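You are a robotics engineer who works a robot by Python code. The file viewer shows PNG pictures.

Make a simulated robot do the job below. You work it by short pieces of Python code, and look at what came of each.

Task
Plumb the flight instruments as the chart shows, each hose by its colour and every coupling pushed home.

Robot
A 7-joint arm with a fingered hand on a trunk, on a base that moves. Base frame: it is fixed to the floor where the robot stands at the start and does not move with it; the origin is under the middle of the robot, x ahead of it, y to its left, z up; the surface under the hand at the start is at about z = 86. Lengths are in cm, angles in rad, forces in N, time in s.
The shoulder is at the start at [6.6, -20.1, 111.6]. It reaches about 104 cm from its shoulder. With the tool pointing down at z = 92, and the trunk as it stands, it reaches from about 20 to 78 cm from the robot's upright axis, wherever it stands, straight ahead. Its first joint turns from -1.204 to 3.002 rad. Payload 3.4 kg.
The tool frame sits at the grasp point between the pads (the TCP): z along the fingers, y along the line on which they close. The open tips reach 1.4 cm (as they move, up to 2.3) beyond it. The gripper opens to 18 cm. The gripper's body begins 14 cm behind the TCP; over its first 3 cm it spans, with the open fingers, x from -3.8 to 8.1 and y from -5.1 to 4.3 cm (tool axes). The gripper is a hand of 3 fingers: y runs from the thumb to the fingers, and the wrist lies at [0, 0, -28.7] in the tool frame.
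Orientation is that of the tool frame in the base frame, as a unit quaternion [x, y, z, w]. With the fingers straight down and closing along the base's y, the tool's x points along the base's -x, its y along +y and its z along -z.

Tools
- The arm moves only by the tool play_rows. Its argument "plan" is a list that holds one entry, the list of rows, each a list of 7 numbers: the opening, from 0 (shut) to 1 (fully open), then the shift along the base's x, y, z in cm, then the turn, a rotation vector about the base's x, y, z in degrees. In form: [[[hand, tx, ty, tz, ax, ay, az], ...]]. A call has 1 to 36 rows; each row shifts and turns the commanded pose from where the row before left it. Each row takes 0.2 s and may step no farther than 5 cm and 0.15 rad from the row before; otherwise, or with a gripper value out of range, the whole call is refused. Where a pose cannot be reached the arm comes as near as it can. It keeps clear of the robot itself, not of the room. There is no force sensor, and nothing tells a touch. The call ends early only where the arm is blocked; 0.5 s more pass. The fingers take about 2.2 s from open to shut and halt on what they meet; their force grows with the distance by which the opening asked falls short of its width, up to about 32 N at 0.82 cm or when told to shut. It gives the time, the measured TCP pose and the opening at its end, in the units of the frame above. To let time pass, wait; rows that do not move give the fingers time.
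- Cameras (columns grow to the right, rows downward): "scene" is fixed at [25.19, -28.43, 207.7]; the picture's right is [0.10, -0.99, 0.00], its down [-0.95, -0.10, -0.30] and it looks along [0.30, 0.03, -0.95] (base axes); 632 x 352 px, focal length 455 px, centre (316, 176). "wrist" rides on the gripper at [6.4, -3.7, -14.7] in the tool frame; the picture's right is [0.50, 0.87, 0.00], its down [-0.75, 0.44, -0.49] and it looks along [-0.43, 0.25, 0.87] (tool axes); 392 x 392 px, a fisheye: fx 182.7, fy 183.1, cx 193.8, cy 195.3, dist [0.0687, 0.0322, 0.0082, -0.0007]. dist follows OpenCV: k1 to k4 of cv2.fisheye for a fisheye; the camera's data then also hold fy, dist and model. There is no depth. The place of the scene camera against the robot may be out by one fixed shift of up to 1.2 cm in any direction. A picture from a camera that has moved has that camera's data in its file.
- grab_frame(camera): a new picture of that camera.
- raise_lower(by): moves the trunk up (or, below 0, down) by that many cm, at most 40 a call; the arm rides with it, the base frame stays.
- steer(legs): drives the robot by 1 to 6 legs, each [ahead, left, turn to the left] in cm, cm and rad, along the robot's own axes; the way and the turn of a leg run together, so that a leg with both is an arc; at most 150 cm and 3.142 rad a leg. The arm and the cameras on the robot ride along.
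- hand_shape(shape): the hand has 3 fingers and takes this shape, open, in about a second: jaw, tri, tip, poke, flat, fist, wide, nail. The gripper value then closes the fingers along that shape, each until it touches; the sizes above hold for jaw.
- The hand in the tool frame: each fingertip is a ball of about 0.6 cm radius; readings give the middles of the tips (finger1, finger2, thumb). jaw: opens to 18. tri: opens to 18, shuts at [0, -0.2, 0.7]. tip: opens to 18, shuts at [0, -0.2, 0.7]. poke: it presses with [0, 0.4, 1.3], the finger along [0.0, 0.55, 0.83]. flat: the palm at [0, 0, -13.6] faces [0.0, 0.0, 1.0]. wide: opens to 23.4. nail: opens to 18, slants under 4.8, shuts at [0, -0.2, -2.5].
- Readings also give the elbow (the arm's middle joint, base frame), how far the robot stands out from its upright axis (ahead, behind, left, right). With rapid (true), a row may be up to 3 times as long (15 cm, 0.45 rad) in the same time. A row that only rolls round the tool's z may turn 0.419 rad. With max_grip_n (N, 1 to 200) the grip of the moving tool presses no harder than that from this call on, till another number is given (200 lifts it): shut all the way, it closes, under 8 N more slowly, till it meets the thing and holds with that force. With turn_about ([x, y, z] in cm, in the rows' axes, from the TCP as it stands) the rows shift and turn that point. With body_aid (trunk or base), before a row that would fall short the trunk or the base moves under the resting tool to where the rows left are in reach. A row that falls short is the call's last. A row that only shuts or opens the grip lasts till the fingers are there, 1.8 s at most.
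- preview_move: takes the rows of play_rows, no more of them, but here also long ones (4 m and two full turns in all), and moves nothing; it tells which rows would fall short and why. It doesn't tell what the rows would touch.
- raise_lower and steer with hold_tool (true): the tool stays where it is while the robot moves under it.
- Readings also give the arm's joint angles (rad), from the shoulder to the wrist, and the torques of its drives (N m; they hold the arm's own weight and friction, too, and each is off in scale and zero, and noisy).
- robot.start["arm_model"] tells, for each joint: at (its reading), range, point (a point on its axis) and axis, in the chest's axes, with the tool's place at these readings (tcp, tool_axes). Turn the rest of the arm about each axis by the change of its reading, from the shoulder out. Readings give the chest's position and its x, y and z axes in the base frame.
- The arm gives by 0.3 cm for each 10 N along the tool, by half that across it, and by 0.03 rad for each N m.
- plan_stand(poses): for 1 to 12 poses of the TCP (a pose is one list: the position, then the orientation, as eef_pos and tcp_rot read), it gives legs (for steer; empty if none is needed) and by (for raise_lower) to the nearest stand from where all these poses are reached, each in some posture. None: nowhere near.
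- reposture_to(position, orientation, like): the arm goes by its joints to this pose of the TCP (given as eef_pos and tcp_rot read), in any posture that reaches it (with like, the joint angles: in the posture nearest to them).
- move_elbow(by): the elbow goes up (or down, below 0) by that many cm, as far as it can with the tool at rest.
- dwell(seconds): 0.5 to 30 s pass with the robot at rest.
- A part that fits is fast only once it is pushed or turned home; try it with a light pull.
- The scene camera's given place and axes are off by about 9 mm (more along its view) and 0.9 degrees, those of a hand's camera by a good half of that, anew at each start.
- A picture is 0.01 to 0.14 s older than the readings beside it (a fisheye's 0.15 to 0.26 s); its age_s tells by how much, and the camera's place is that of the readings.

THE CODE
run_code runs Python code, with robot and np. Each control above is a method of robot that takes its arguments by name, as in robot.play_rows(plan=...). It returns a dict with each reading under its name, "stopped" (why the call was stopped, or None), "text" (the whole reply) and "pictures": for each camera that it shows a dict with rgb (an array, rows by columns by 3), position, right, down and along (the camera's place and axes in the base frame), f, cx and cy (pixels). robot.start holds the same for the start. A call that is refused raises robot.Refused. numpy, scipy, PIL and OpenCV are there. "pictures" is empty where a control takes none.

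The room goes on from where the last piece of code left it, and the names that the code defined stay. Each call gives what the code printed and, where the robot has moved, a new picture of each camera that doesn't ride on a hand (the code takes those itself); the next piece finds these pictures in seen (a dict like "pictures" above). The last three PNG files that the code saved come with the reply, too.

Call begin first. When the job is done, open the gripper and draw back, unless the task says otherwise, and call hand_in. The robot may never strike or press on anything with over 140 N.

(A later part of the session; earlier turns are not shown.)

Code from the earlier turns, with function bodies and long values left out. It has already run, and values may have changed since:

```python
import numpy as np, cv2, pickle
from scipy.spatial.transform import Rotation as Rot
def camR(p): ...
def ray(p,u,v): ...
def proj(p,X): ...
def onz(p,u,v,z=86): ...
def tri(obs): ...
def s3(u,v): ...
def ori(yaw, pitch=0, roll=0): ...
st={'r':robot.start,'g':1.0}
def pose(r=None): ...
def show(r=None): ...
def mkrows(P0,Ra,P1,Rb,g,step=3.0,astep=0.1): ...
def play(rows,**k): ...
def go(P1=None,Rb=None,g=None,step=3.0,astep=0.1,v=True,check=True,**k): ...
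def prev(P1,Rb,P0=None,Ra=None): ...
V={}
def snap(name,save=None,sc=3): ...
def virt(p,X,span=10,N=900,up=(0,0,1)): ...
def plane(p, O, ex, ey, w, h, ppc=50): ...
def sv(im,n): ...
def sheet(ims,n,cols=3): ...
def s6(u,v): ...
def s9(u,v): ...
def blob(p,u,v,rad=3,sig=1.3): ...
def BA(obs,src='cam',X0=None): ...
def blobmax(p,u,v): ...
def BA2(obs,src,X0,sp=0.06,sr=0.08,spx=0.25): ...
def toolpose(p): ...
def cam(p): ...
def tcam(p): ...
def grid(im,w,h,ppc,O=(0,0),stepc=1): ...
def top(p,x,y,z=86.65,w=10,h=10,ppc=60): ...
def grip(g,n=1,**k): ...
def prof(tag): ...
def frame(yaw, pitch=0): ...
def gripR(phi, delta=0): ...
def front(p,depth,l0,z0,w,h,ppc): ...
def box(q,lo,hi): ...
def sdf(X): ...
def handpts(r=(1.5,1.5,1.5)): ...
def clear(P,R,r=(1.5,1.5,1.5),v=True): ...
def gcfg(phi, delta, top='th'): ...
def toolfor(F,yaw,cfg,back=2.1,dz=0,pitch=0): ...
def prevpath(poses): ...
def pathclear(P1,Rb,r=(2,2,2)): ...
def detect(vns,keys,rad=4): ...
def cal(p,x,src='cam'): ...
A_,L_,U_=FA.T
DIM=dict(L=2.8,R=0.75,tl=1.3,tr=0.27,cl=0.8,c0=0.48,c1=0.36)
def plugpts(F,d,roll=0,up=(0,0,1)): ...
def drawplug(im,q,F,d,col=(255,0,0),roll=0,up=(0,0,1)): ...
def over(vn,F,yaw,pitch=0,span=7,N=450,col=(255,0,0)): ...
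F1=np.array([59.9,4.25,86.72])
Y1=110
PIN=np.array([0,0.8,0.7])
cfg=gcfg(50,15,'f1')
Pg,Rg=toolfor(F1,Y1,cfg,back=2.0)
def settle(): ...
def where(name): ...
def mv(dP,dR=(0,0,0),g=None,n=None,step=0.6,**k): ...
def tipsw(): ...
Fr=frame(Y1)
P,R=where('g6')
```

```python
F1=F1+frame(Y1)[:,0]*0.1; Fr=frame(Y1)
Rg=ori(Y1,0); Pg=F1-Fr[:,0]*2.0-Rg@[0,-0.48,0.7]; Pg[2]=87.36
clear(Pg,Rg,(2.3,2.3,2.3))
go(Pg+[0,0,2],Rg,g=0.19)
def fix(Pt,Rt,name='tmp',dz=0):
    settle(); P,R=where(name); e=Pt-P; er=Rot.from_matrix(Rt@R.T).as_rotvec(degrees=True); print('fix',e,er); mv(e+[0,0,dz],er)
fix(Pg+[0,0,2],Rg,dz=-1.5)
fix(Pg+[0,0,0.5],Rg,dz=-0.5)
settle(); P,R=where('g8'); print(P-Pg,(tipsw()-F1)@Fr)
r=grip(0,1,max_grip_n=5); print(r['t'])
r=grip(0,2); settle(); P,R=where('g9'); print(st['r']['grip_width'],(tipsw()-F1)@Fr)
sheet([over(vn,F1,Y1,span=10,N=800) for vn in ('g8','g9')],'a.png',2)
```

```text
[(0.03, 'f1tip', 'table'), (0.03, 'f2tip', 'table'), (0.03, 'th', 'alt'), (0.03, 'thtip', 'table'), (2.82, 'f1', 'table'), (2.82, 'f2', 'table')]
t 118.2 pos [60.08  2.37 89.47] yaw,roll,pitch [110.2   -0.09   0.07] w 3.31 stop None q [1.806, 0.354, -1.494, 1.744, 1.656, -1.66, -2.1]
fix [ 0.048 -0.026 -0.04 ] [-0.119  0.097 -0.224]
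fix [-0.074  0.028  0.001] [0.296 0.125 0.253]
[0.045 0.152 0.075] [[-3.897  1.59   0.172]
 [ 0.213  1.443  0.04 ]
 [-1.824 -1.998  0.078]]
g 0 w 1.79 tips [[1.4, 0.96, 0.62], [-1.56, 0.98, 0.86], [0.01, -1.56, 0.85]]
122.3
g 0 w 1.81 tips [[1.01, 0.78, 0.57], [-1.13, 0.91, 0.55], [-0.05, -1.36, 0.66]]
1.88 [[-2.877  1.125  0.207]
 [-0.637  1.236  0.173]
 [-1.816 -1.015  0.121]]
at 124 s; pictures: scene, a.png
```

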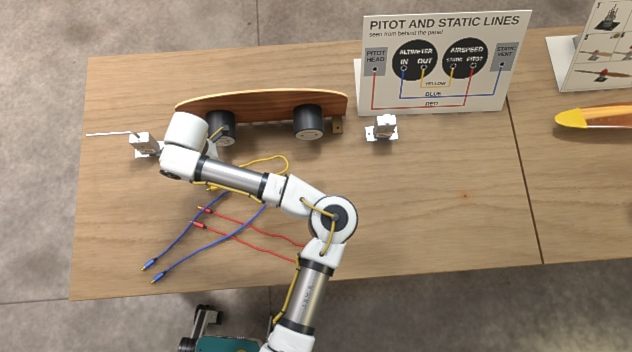

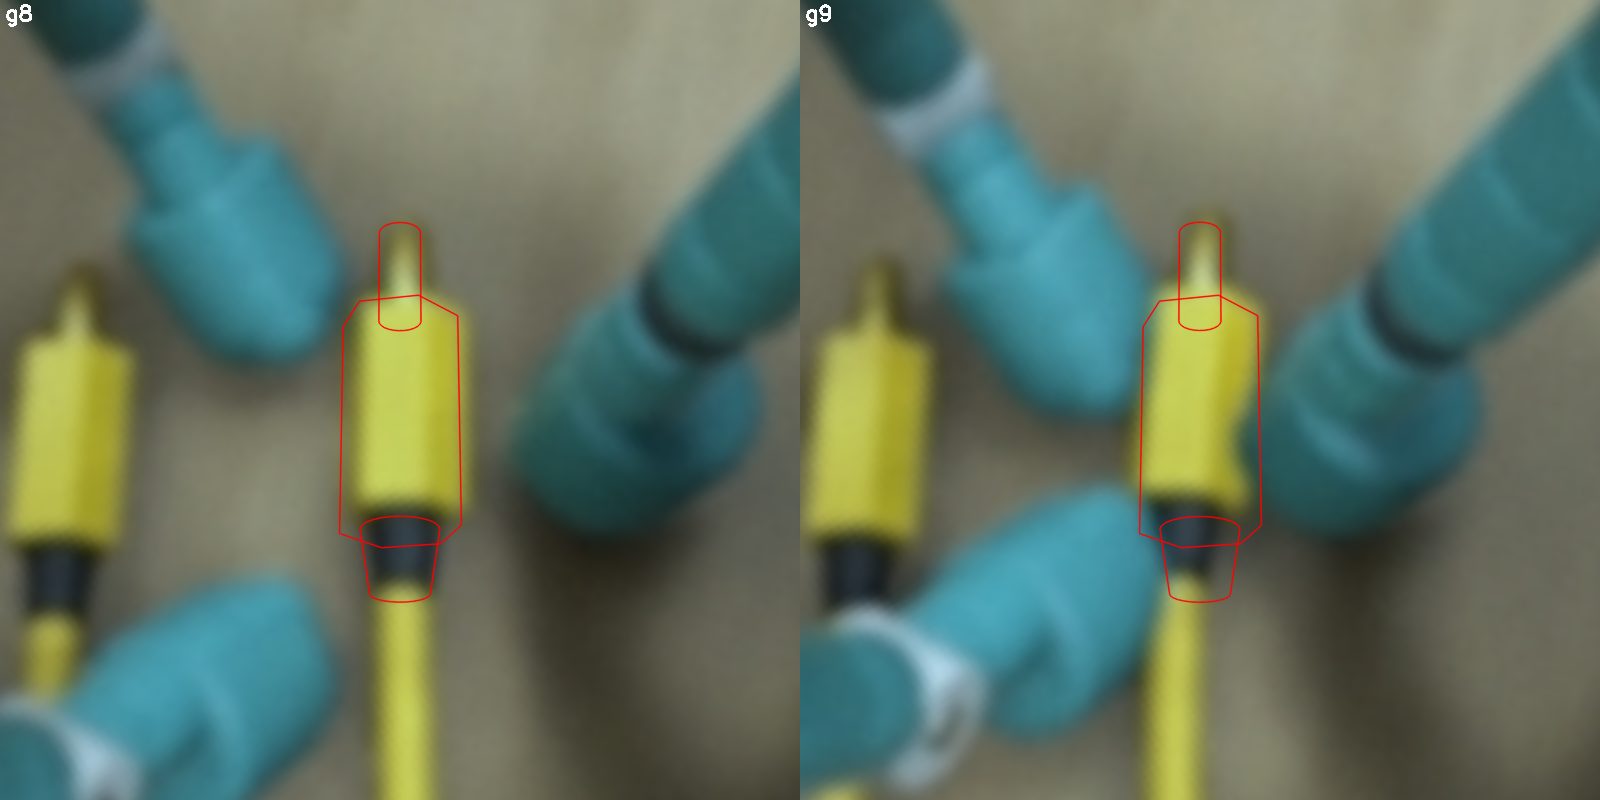

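```python
mv([0,0,2.4],step=0.8); mv([-2,0,2],step=1)
def tview(vn,span=9,N=600,c=(0,-0.3,0.7),up=(-1,0,0)):
    q=virt(tcam(V[vn]),c,span,N,up=up); cv2.putText(q['rgb'],vn,(5,20),0,.7,(255,255,255),2); return q
settle(); snap('h5'); print(st['r']['grip_width'],st['r']['fingertips'])
for f in (10,16):
    grip(0,2,max_grip_n=f); settle(); settle(); snap('h%d'%f); print(st['r']['grip_width'],st['r']['fingertips'])
sheet([tview(v)['rgb'] for v in ('g9','h5','h10','h16')],'a.png',2)
```

```text
1.49 [[0.74, 0.54, 0.51], [-1.03, 0.77, 0.62], [-0.01, -0.99, 0.54]]
g 0 w 0.0 tips [[0.53, 0.4, 0.68], [-0.62, 0.4, 0.83], [0.0, -0.64, 0.72]]
0.0 [[0.44, 0.2, 0.74], [-0.37, 0.34, 0.66], [0.01, -0.4, 0.76]]
g 0 w 0.0 tips [[0.44, 0.2, 0.74], [-0.37, 0.34, 0.66], [0.06, -0.3, 0.59]]
0.0 [[0.44, 0.2, 0.74], [-0.37, 0.34, 0.66], [0.06, -0.3, 0.59]]
at 130 s; pictures: scene, a.png
```

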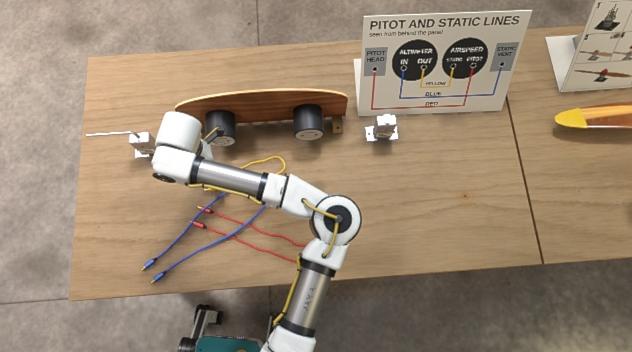

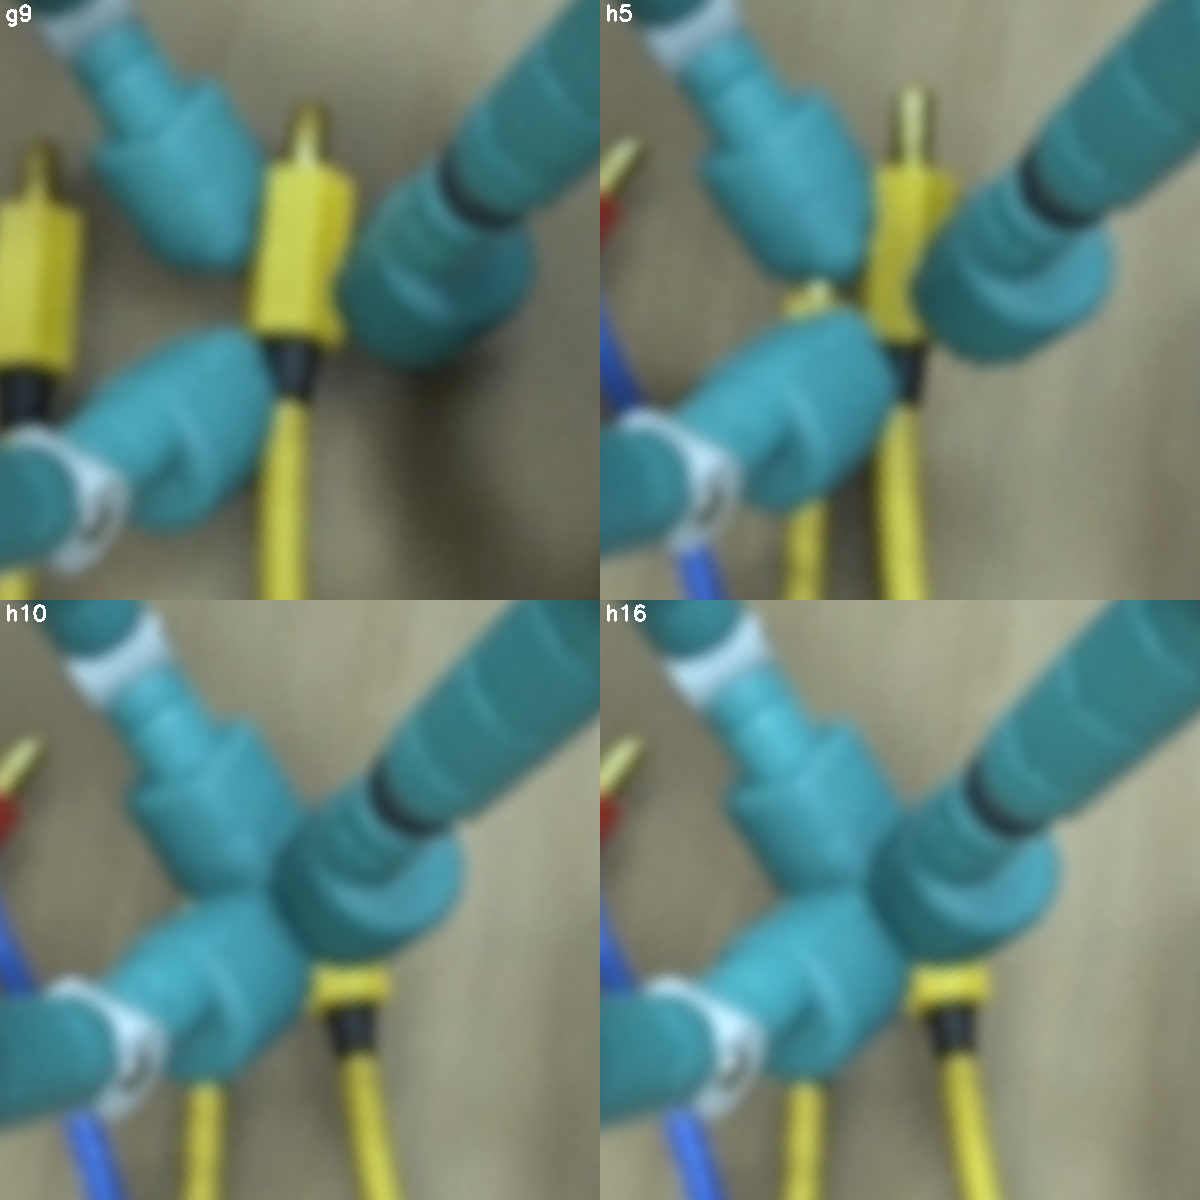

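```python
mv([0,0,3],step=1.5)
go([53,14,90],ori(90,0),g=0.19)
go([53,14,87.8],ori(90,0))
log=[]
for i in range(9):
    mv([0,0,-0.15]); t=np.array(st['r']['fingertips']); P,R=pose(); w=tipsw()
    print('cmd',round(87.8-0.15*(i+1),2),'z',P[2],'tipz',t[:,2],'r',np.hypot(t[:,0],t[:,1]),'world',w[:,2].mean().round(3),st['r']['joint torques'][:4])
    if t[:,2].mean()<0.35: break
snap('touch','a.png')
mv([0,0,5],step=1.5)
```

```text
t 132.9 pos [52.79 13.98 90.18] yaw,roll,pitch [90.16  0.24 -0.4 ] w 3.29 stop None q [1.852, 0.124, -1.496, 1.752, 1.707, -1.646, -1.508]
t 133.9 pos [53.15 14.04 87.81] yaw,roll,pitch [89.68 -0.16  0.32] w 3.29 stop None q [1.824, 0.133, -1.532, 1.768, 1.667, -1.599, -1.499]
cmd 87.65 z 87.67 tipz [0.76 0.87 0.7 ] r [2.295 2.351 2.31 ] world 86.893 [18.95, 1.69, 8.51, -3.17]
cmd 87.5 z 87.49 tipz [0.76 0.71 0.7 ] r [2.295 2.386 2.31 ] world 86.767 [18.49, 1.82, 8.34, -3.18]
cmd 87.35 z 87.47 tipz [0.76 0.71 0.7 ] r [2.295 2.386 2.31 ] world 86.747 [17.6, 1.81, 7.04, -3.07]
cmd 87.2 z 87.4 tipz [0.76 0.71 0.7 ] r [2.295 2.386 2.31 ] world 86.677 [16.67, 1.95, 5.92, -2.91]
cmd 87.05 z 87.4 tipz [0.73 0.72 0.7 ] r [2.259 2.38  2.31 ] world 86.684 [15.94, 2.02, 5.13, -2.81]
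cmd 86.9 z 87.37 tipz [0.65 0.72 0.7 ] r [2.272 2.38  2.31 ] world 86.68 [14.53, 1.36, 3.77, -3.3]
cmd 86.75 z 87.38 tipz [0.71 0.73 0.7 ] r [2.295 2.416 2.31 ] world 86.667 [13.09, 1.79, 2.2, -2.9]
cmd 86.6 z 87.38 tipz [0.71 0.73 0.61] r [2.295 2.416 2.411] world 86.697 [12.4, 1.38, 1.32, -3.13]
cmd 86.45 z 87.41 tipz [0.71 0.73 0.69] r [2.295 2.416 2.28 ] world 86.7 [11.63, 1.4, -0.17, -2.58]
at 141 s; pictures: scene, a.png
```

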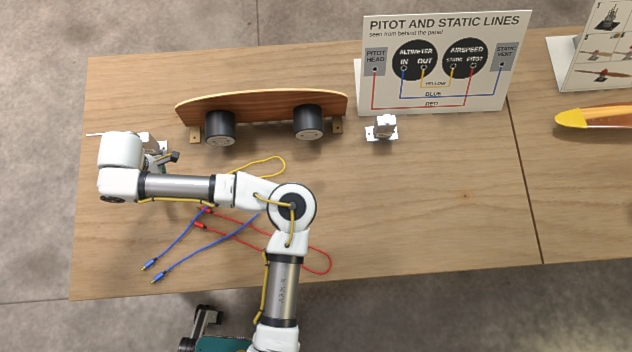

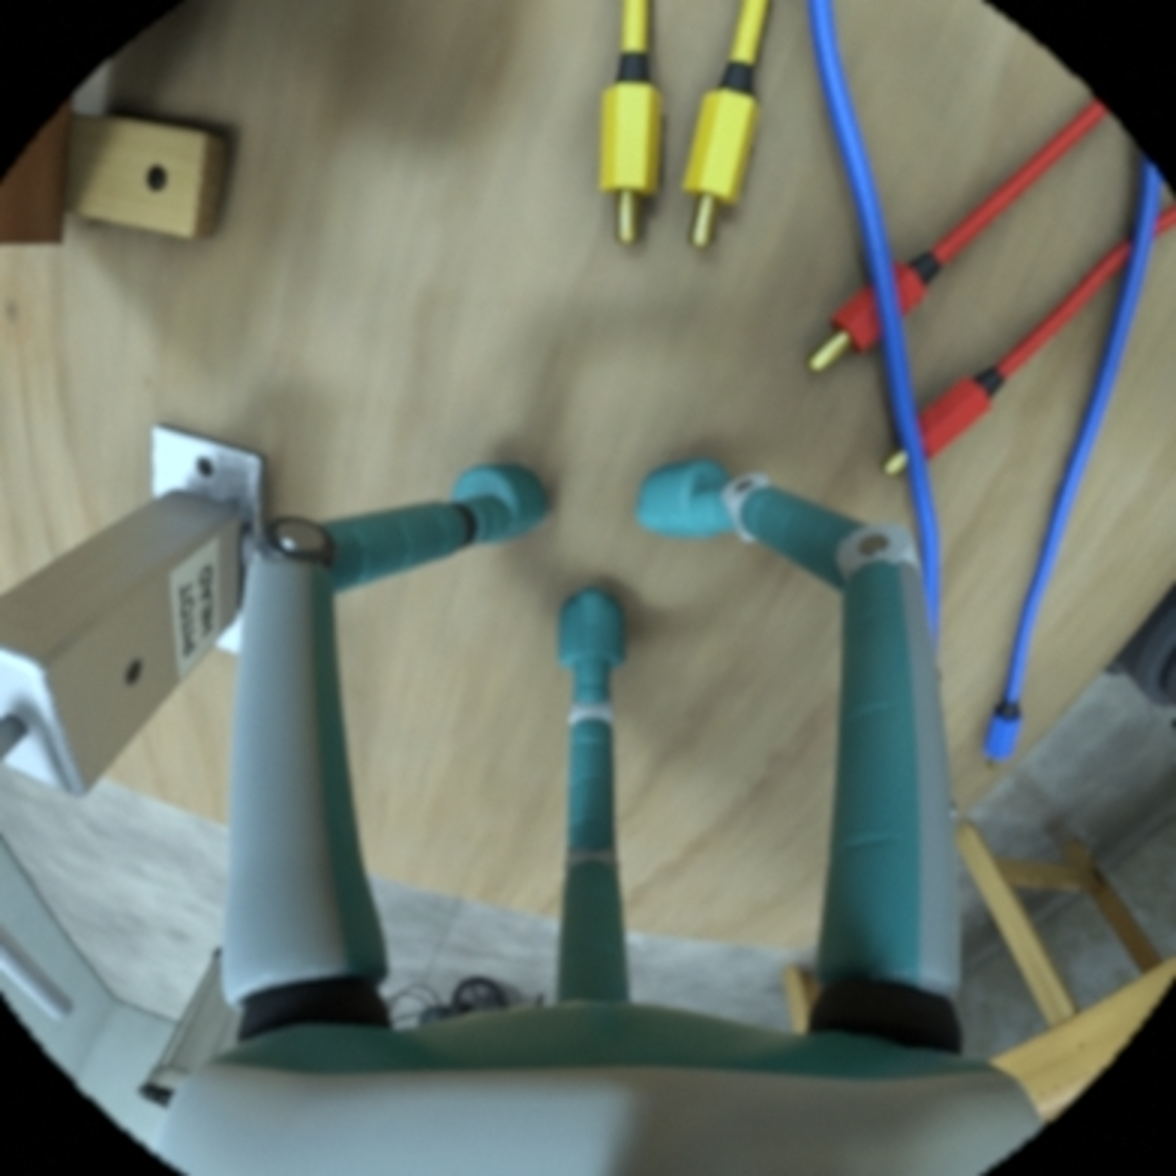

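```python
go([45,12,97],ori(110,0),g=0.4)
go([34,14,93],ori(135,0)); settle(); snap('b0')
go([33,17,94],ori(60,10)); settle(); snap('b1')
sheet([top(V['b0'],32,14,86.72,10,10,80),top(V['b1'],32,14,86.72,10,10,80)],'a.png',2)
sheet([top(V['touch'],57,2,86.72,8,8,100)],'b.png',1)
```

```text
t 142.4 pos [45.04 11.95 96.8 ] yaw,roll,pitch [110.11  -0.03   0.16] w 7.05 stop None q [1.93, 0.19, -1.372, 1.979, 1.848, -1.705, -1.667]
t 143.9 pos [34.04 13.93 92.92] yaw,roll,pitch [135.23  -0.3   -0.12] w 7.05 stop None q [1.887, 0.101, -1.363, 2.225, 1.826, -1.655, -1.778]
t 147.9 pos [32.88 17.04 94.15] yaw,roll,pitch [59.65  0.36 10.  ] w 7.05 stop None q [1.976, 0.115, -1.403, 2.318, 1.723, -1.475, -0.382]
at 148 s; pictures: scene, a.png, b.png
```

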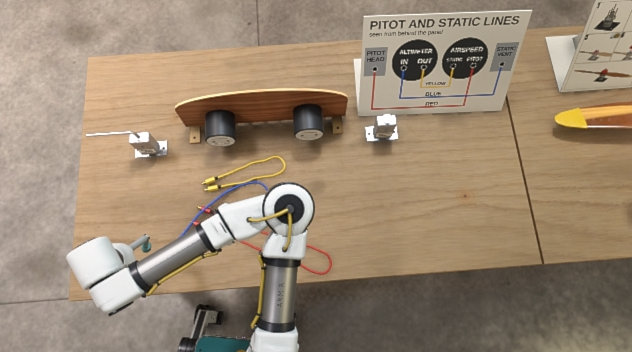

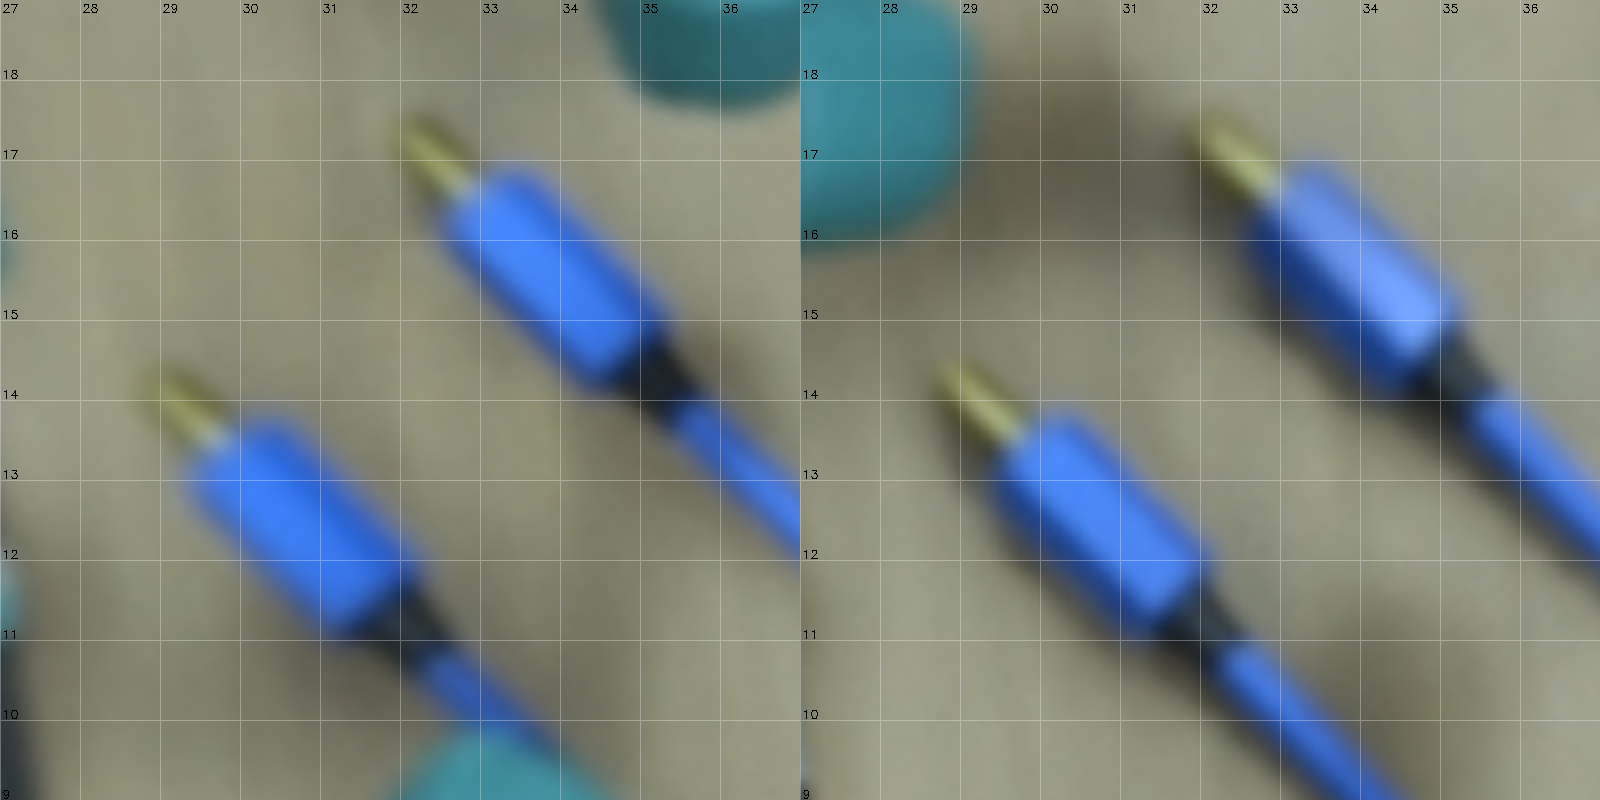

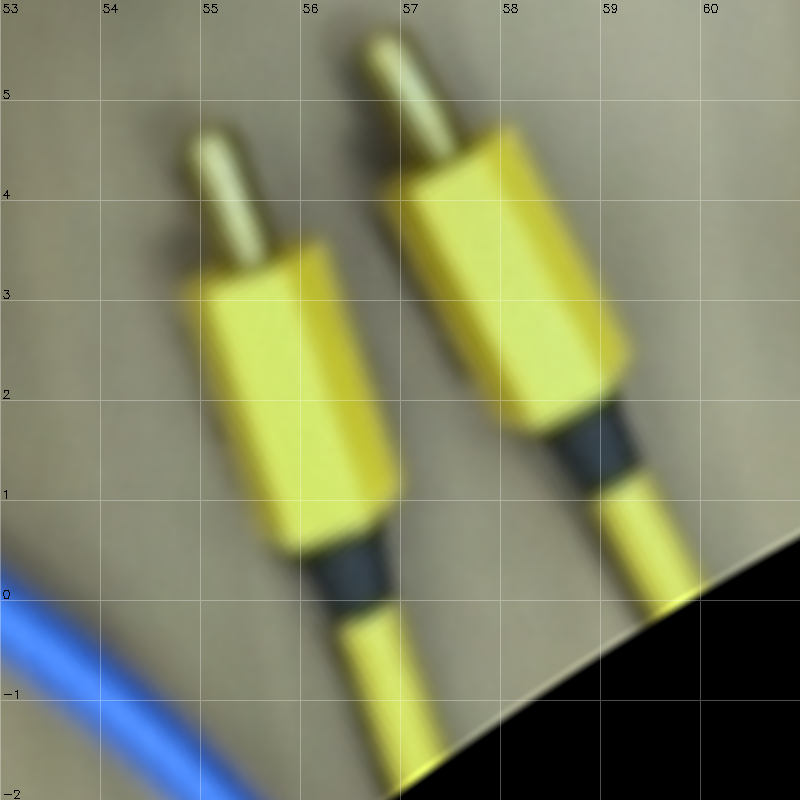

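```python
DIM.update(L=2.75,R=0.75,tl=1.38,tr=0.29,cl=0.8,c0=0.45,c1=0.33)
SH={'s':'jaw'}
def handpts(r=(1.5,1.5,1.5)):
    pts=[];nm=[]
    for az,ri,n in zip((30,150,270),r,('f1','f2','th')):
        e=np.array([np.cos(np.radians(az)),np.sin(np.radians(az)),0])
        ch=[(ri,0.7,.6),(5.2+0.5*ri,-6.9,.75),(3.3,-13.8,.8)] if SH['s']=='jaw' else [(ri,-2.5,.6),(7.6+0.45*ri,-8.2,.75),(3.3,-13.8,.8)]
        for j,(a,b) in enumerate(zip(ch,ch[1:])):
            for t in np.linspace(0,1,9):
                c=np.array(a)*(1-t)+np.array(b)*t; pts.append([*(e*c[0]+[0,0,c[1]]),c[2]]); nm.append(n+('tip' if j==0 and t<.3 else ''))
    pts+=[[0,0,-17,5],[0,0,-23,5],[0,0,-28.7,9],[6.4,-3.7,-16,2.5]]; nm+=['palm','neck','wrist','cam']
    return np.array(pts),np.array(nm)
def shape(s):
    st['r']=robot.hand_shape(shape=s); st['g']=1.0; SH['s']=s; PIN[2]=0.7 if s=='jaw' else -2.5
go([40,12,104],ori(30,10))
shape('nail'); grip(0.18,2,max_grip_n=5)
FB=np.array([32.93,16.55,86.71]); YB=134; Fr=frame(YB)
cfg=gcfg(45,0,'f1'); Pg,Rg=toolfor(FB,YB,cfg,back=2.0)
clear(Pg,Rg,(2.2,2.2,2.2)); prevpath([(Pg+[0,0,8],Rg),(Pg,Rg)])
```

```text
t 150.2 pos [ 39.96  12.07 104.06] yaw,roll,pitch [30.16  0.29  9.94] w 7.05 stop None q [2.133, 0.241, -1.309, 2.161, 1.927, -1.609, -0.115]
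g 0.18 w 3.25 tips [[1.95, 1.08, -2.54], [-1.93, 1.13, -2.53], [-0.1, -2.2, -2.56]]
[(-0.13, 'f2tip', 'table'), (-0.13, 'thtip', 'table'), (0.47, 'f2', 'table'), (0.47, 'th', 'table'), (2.2, 'f1tip', 'table'), (5.35, 'f1', 'table')]
3 every row is in reach
fingertips at the last pose, as now bent (base frame): [[32.9, 16.5, 88.8], [35.9, 16.2, 86.5], [33.2, 13.5, 86.5]]
at 154 s; pictures: scene
```

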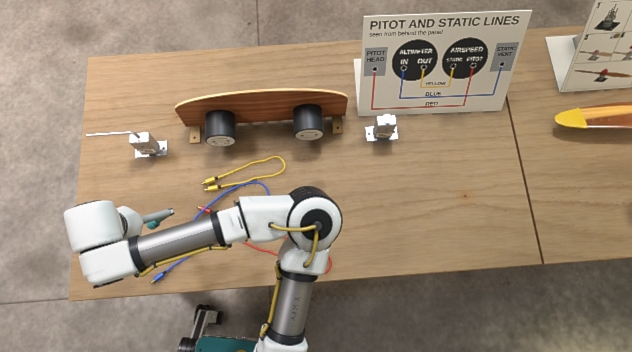

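```python
AM=robot.start['arm_model']
def fk(q,r=None):
    r=r or st['r']; T=np.eye(4); pts=[];axs=[]
    for i in range(7):
        p=np.array(AM['point'][i]); a=np.array(AM['axis'][i]); a/=np.linalg.norm(a)
        pts.append(T[:3,:3]@p+T[:3,3]); axs.append(T[:3,:3]@a)
        Ri=Rot.from_rotvec(a*(q[i]-AM['at'][i])).as_matrix(); Ti=np.eye(4); Ti[:3,:3]=Ri; Ti[:3,3]=p-Ri@p; T=T@Ti
    C=np.array(r['chest axes']).T; c=np.array(r['chest position'])
    return c+C@(T[:3,:3]@AM['tcp']+T[:3,3]),C@T[:3,:3]@np.array(AM['tool_axes']).T,c+np.array(pts)@C.T,np.array(axs)@C.T
def force(t0,pt=None):
    # force on the fingertips (N, base axes) from the change of the drives' torques
    r=st['r']; P,R,pts,axs=fk(r['joint angles']); pt=P+R@[0,0,PIN[2]] if pt is None else pt
    J=np.cross(axs,(pt-pts)/100); w=np.array([1,1,1,1,2,2,2.])
    return np.linalg.lstsq(J*w[:,None],-(np.array(r['joint torques'])-t0)*w,rcond=None)[0]
def tq(): return np.array(st['r']['joint torques'])
go(Pg+[0,0,8],Rg); go(Pg+[0,0,2],Rg)
fix(Pg+[0,0,2],Rg,dz=-0.8)
t0=tq(); print(fk(st['r']['joint angles'])[0]-pose()[0])
for i in range(10):
    mv([0,0,-0.15]); f=force(t0); print(round(1.2-0.15*(i+1),2),pose()[0]-Pg,f,tipsw()[:,2])
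    if f[2]>4: break
settle(); snap('n0'); print((tipsw()-FB)@Fr)
sheet([over('n0',FB,YB,span=10,N=800)],'a.png',1)
```

```text
t 156.8 pos [32.53 16.61 93.45] yaw,roll,pitch [-23.44  20.76 -40.73] w 3.23 stop None q [1.703, 0.452, -1.386, 2.171, 2.124, -1.098, 0.347]
t 157.8 pos [32.81 16.93 87.52] yaw,roll,pitch [-23.66  20.62 -41.27] w 3.23 stop None q [1.62, 0.45, -1.478, 2.161, 2.028, -1.047, 0.293]
fix [ 0.031 -0.062 -0.006] [ 0.023 -0.314 -0.167]
[-0.417 -0.121  0.131]
1.05 [ 0.212 -0.05   1.042] [ 0.105 -0.936  0.41 ] [89.922 87.433 87.52 ]
0.9 [0.202 0.11  0.892] [ 0.239 -0.732  0.52 ] [89.772 87.284 87.368]
0.75 [ 0.232 -0.02   0.702] [-0.02   0.022 -0.141] [89.582 87.096 87.177]
0.6 [ 0.232 -0.03   0.682] [0.053 0.034 0.191] [89.562 87.08  87.154]
0.45 [ 0.212 -0.01   0.542] [ 0.707 -0.258  2.082] [89.422 87.1   87.014]
0.3 [ 0.372 -0.05   0.472] [ 0.976 -0.935  3.9  ] [89.352 87.007 86.941]
0.15 [ 0.372 -0.04   0.422] [ 0.807 -1.78   6.17 ] [89.303 86.976 86.907]
[[-0.128 -0.185  2.614]
 [-2.5   -2.043  0.28 ]
 [-2.576  1.617  0.221]]
at 164 s; pictures: scene, a.png
```

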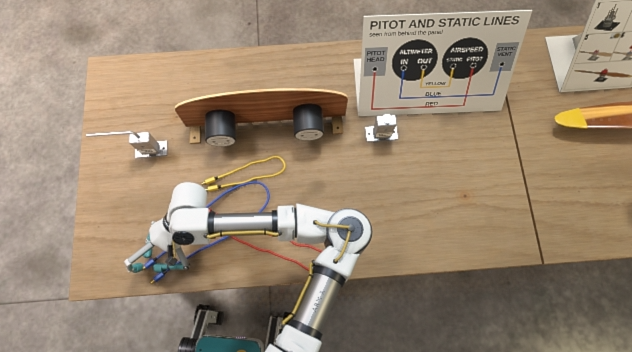

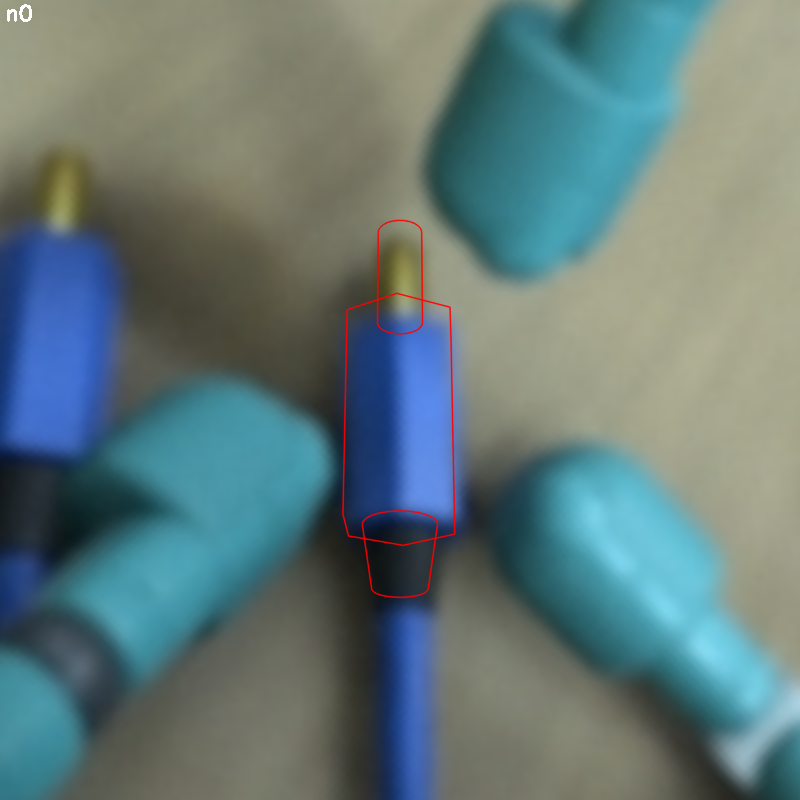

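```python
mv([0,0,0.4]); mv(Fr@[0.15,0.15,0]); mv([0,0,-0.3]); print(force(t0))
grip(0.135,1); mv([0,0,-0.15]); print(force(t0),(tipsw()-FB)@Fr); snap('n1')
grip(0,1); print(force(t0),(tipsw()-FB)@Fr); snap('n2')
grip(0,1); print(force(t0),(tipsw()-FB)@Fr); snap('n3')
grip(0,1); print(force(t0),(tipsw()-FB)@Fr); snap('n4')
sheet([over(v,FB,YB,span=9,N=600) for v in ('n1','n2','n3','n4')],'a.png',2)
```

```text
[ 2.246 -0.385  4.772]
g 0.135 w 2.41 tips [[1.55, 0.96, -2.53], [-1.38, 1.02, -2.42], [0.03, -1.88, -2.45]]
[-0.981 -0.412  5.703] [[-0.218 -0.028  2.292]
 [-2.074 -1.534  0.413]
 [-2.112  1.659  0.305]]
g 0 w 0.9 tips [[0.53, 0.32, -2.55], [-1.02, 0.83, -2.52], [-0.01, -1.18, -2.57]]
[ 1.157 -0.061  3.779] [[-1.019 -0.106  1.388]
 [-1.773 -1.324  0.604]
 [-1.898  0.922  0.544]]
g 0 w 0.88 tips [[0.39, 0.19, -2.72], [-0.98, 0.72, -2.62], [-0.01, -1.18, -2.57]]
[ 1.18  -0.248  3.24 ] [[-1.264 -0.041  1.358]
 [-1.853 -1.184  0.64 ]
 [-1.889  0.947  0.525]]
g 0 w 0.87 tips [[0.39, 0.19, -2.72], [-0.98, 0.72, -2.62], [-0.01, -1.18, -2.57]]
[ 1.158 -0.305  3.435] [[-1.264 -0.041  1.358]
 [-1.853 -1.184  0.64 ]
 [-1.889  0.947  0.525]]
at 170 s; pictures: scene, a.png
```

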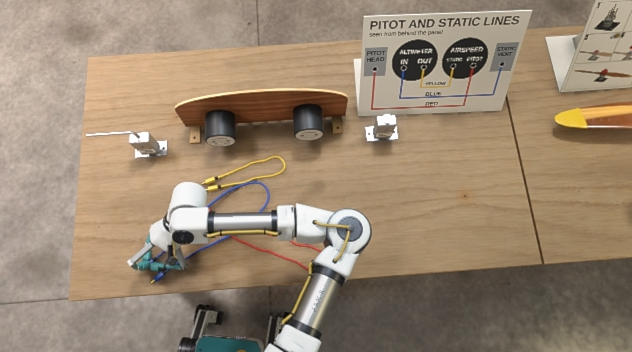

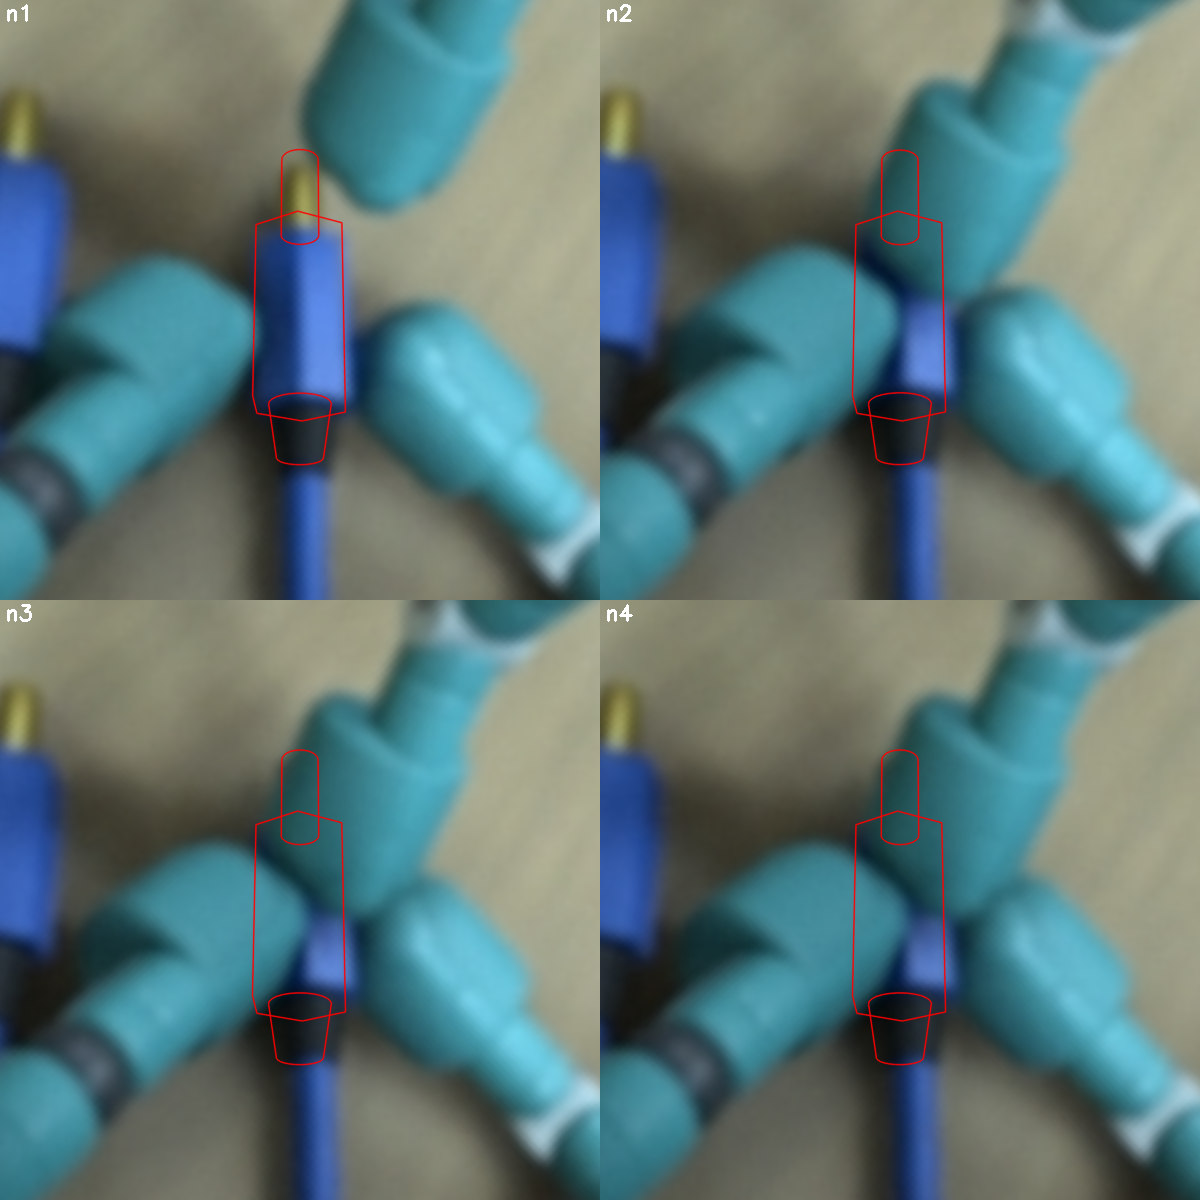

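```python
mv([0,0,1.4],step=0.7); print(force(t0),(tipsw()-FB)@Fr); snap('n5')
settle(); settle(); print(force(t0),(tipsw()-FB)@Fr); snap('n6')
sheet([over(v,FB,YB,span=9,N=600) for v in ('n5','n6')],'a.png',2)
```

```text
[ 0.151  1.159 -1.962] [[-1.063 -0.006  2.553]
 [-1.777 -1.18   1.856]
 [-1.761  0.958  1.764]]
[ 0.061  0.121 -0.591] [[-1.064  0.008  2.553]
 [-1.777 -1.166  1.856]
 [-1.761  0.973  1.764]]
at 172 s; pictures: scene, a.png
```

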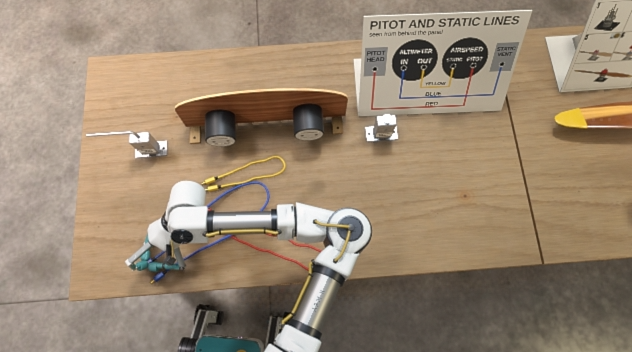

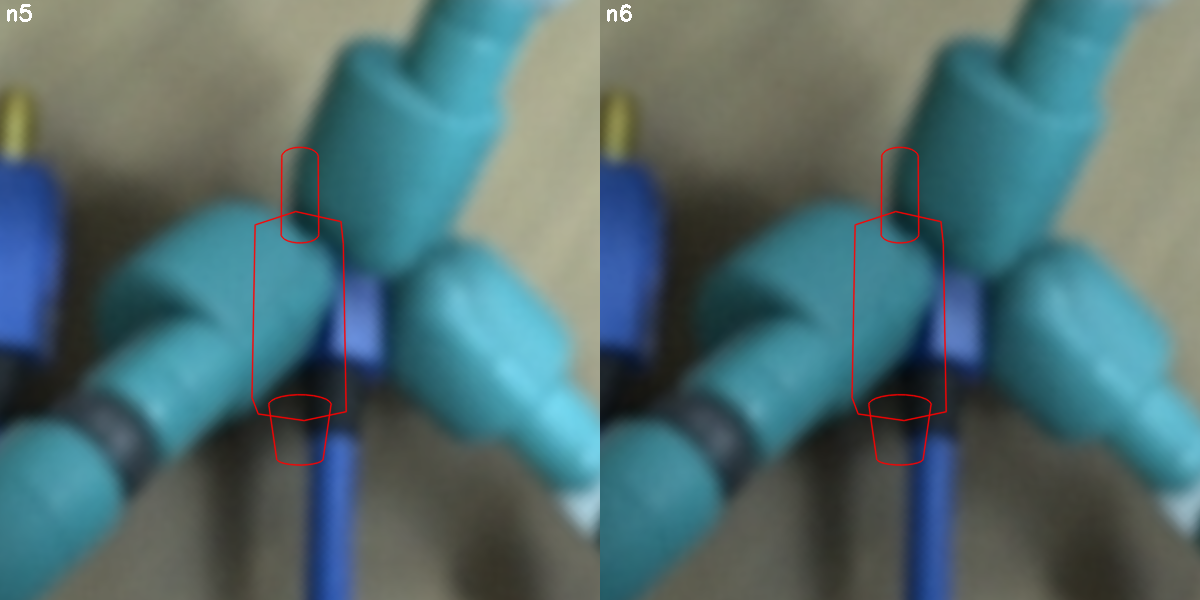

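```python
names=['n6']
for f in (9,14,22):
    grip(0,1,max_grip_n=f); st['r']=robot.dwell(seconds=2); snap('n_%d'%f); names.append('n_%d'%f); print(st['r']['grip_width'],(tipsw()-FB)@Fr)
    w=tipsw()
    if np.linalg.norm(w[1]-w[2])<1.6: break
d=cfg[0].T@[1,0,0]; u=cfg[0].T@[0,0,1]
sheet([tview(v,9,600,cfg[1],u)['rgb'] for v in names],'a.png',2)
```

```text
g 0 w 0.79 tips [[0.27, 0.22, -2.63], [-1.03, 0.7, -2.65], [-0.01, -1.18, -2.57]]
0.79 [[-1.234 -0.079  2.567]
 [-1.699 -1.224  1.891]
 [-1.761  0.973  1.764]]
g 0 w 0.6 tips [[-0.03, 0.01, -2.92], [-0.65, 0.83, -2.59], [-0.01, -1.18, -2.57]]
0.46 [[-1.286 -0.144  2.459]
 [-2.18  -0.403  1.754]
 [-1.78   0.453  2.125]]
at 178 s; pictures: scene, a.png
```

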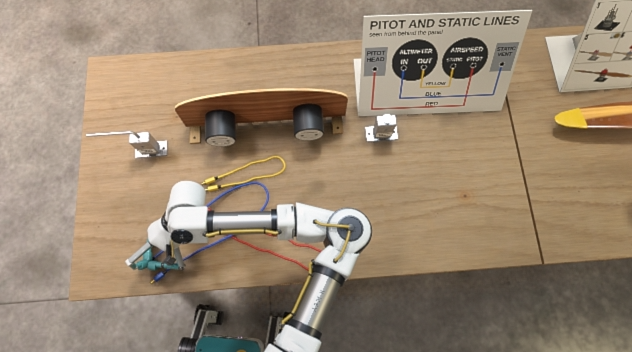

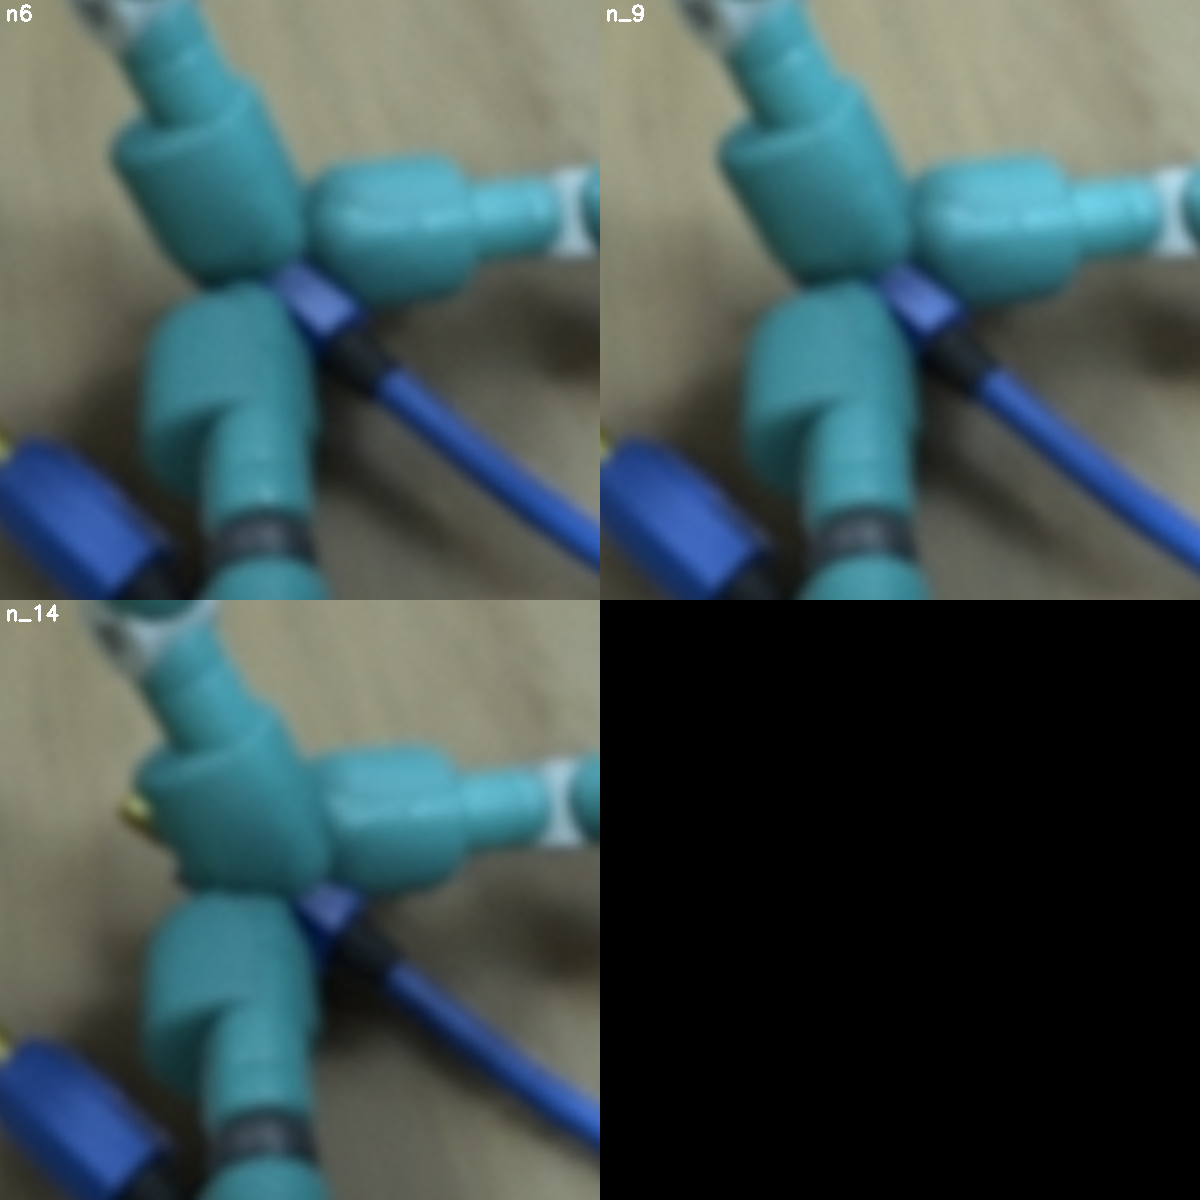

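```python
grip(0.18,2,max_grip_n=5); mv([0,0,8],step=2)
go([48,-5,122],ori(20,30),step=4,astep=0.12)
shape('jaw'); grip(0.3,2)
go([48,-24,160],ori(0,90),step=4,astep=0.12)
for z in (172,178,184):
    print(z); prevpath([(np.array([36,-27,z]),ori(0,105))])
```

```text
g 0.18 w 3.3 tips [[2.0, 1.16, -2.52], [-1.89, 1.1, -2.57], [-0.05, -2.32, -2.51]]
t 184.1 pos [ 48.04  -5.02 122.2 ] yaw,roll,pitch [19.89  0.4  29.95] w 3.31 stop None q [2.32, 0.682, -1.122, 2.168, 1.936, -1.768, -0.304]
g 0.3 w 5.35 tips [[2.8, 1.71, 0.74], [-2.83, 1.62, 0.77], [0.04, -3.37, 0.68]]
t 190.2 pos [ 47.96 -24.18 159.95] yaw,roll,pitch [-0.16 -0.49 89.84] w 5.38 stop None q [2.632, 0.894, -1.091, 2.026, 1.183, -1.686, -0.572]
172
1 every row is in reach
fingertips at the last pose, as now bent (base frame): [[37.4, -25.2, 169.4], [35.9, -25.2, 174.9], [36.6, -30.2, 172.1]]
178
1 every row is in reach
fingertips at the last pose, as now bent (base frame): [[37.4, -25.2, 175.4], [35.9, -25.2, 180.9], [36.6, -30.2, 178.1]]
184
2 every row is in reach
fingertips at the last pose, as now bent (base frame): [[37.4, -25.2, 181.4], [35.9, -25.2, 186.9], [36.6, -30.2, 184.1]]
at 190 s; pictures: scene
```

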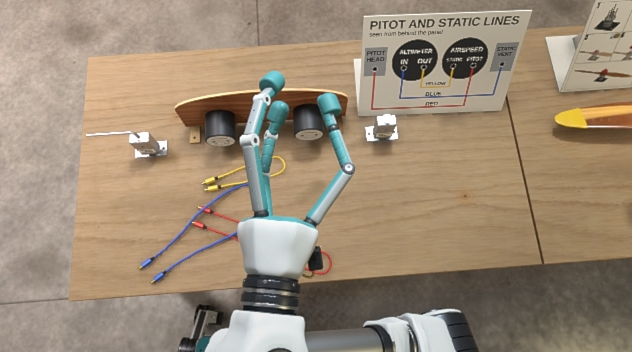

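```python
go([33.5,-24.3,182.5],ori(0,107),step=3)
SC=[]
def prof2():
    settle(); s=robot.grab_frame(camera='scene')['pictures']['scene']; P,R=pose(); SC.append((s,P,R,st['r']['fingertips']))
    c=proj(s,P); u,v=int(c[0]),int(c[1]); print(u,v)
    M=np.array([[5,0,600-5*u],[0,5,300-5*v]],float); im=cv2.warpAffine(s['rgb'],M,(1200,700),flags=cv2.INTER_CUBIC)
    for t in tipsw():
        uv=proj(s,t); cv2.circle(im,(int(600+5*(uv[0]-u)),int(300+5*(uv[1]-v))),int(5*455*0.6/np.linalg.norm(t-s['position'])),(255,0,0),1)
    return im
a=prof2()
P,R=pose(); go(P+[0,-3,0],R@Rot.from_euler('z',30,degrees=True).as_matrix()); b=prof2()
sv(np.vstack([a,b]),'a.png')
```

```text
t 193.2 pos [ 33.42 -23.94 182.53] yaw,roll,pitch [ -0.27   0.37 107.31] w 5.38 stop None q [2.894, 0.578, -0.942, 1.506, 0.974, -1.696, -0.869]
252 162
t 195.4 pos [ 33.41 -27.15 182.48] yaw,roll,pitch [  9.95  28.83 110.01] w 5.38 stop None q [2.836, 0.581, -0.824, 1.491, 0.925, -1.733, -0.433]
308 169
at 196 s; pictures: scene, a.png
```

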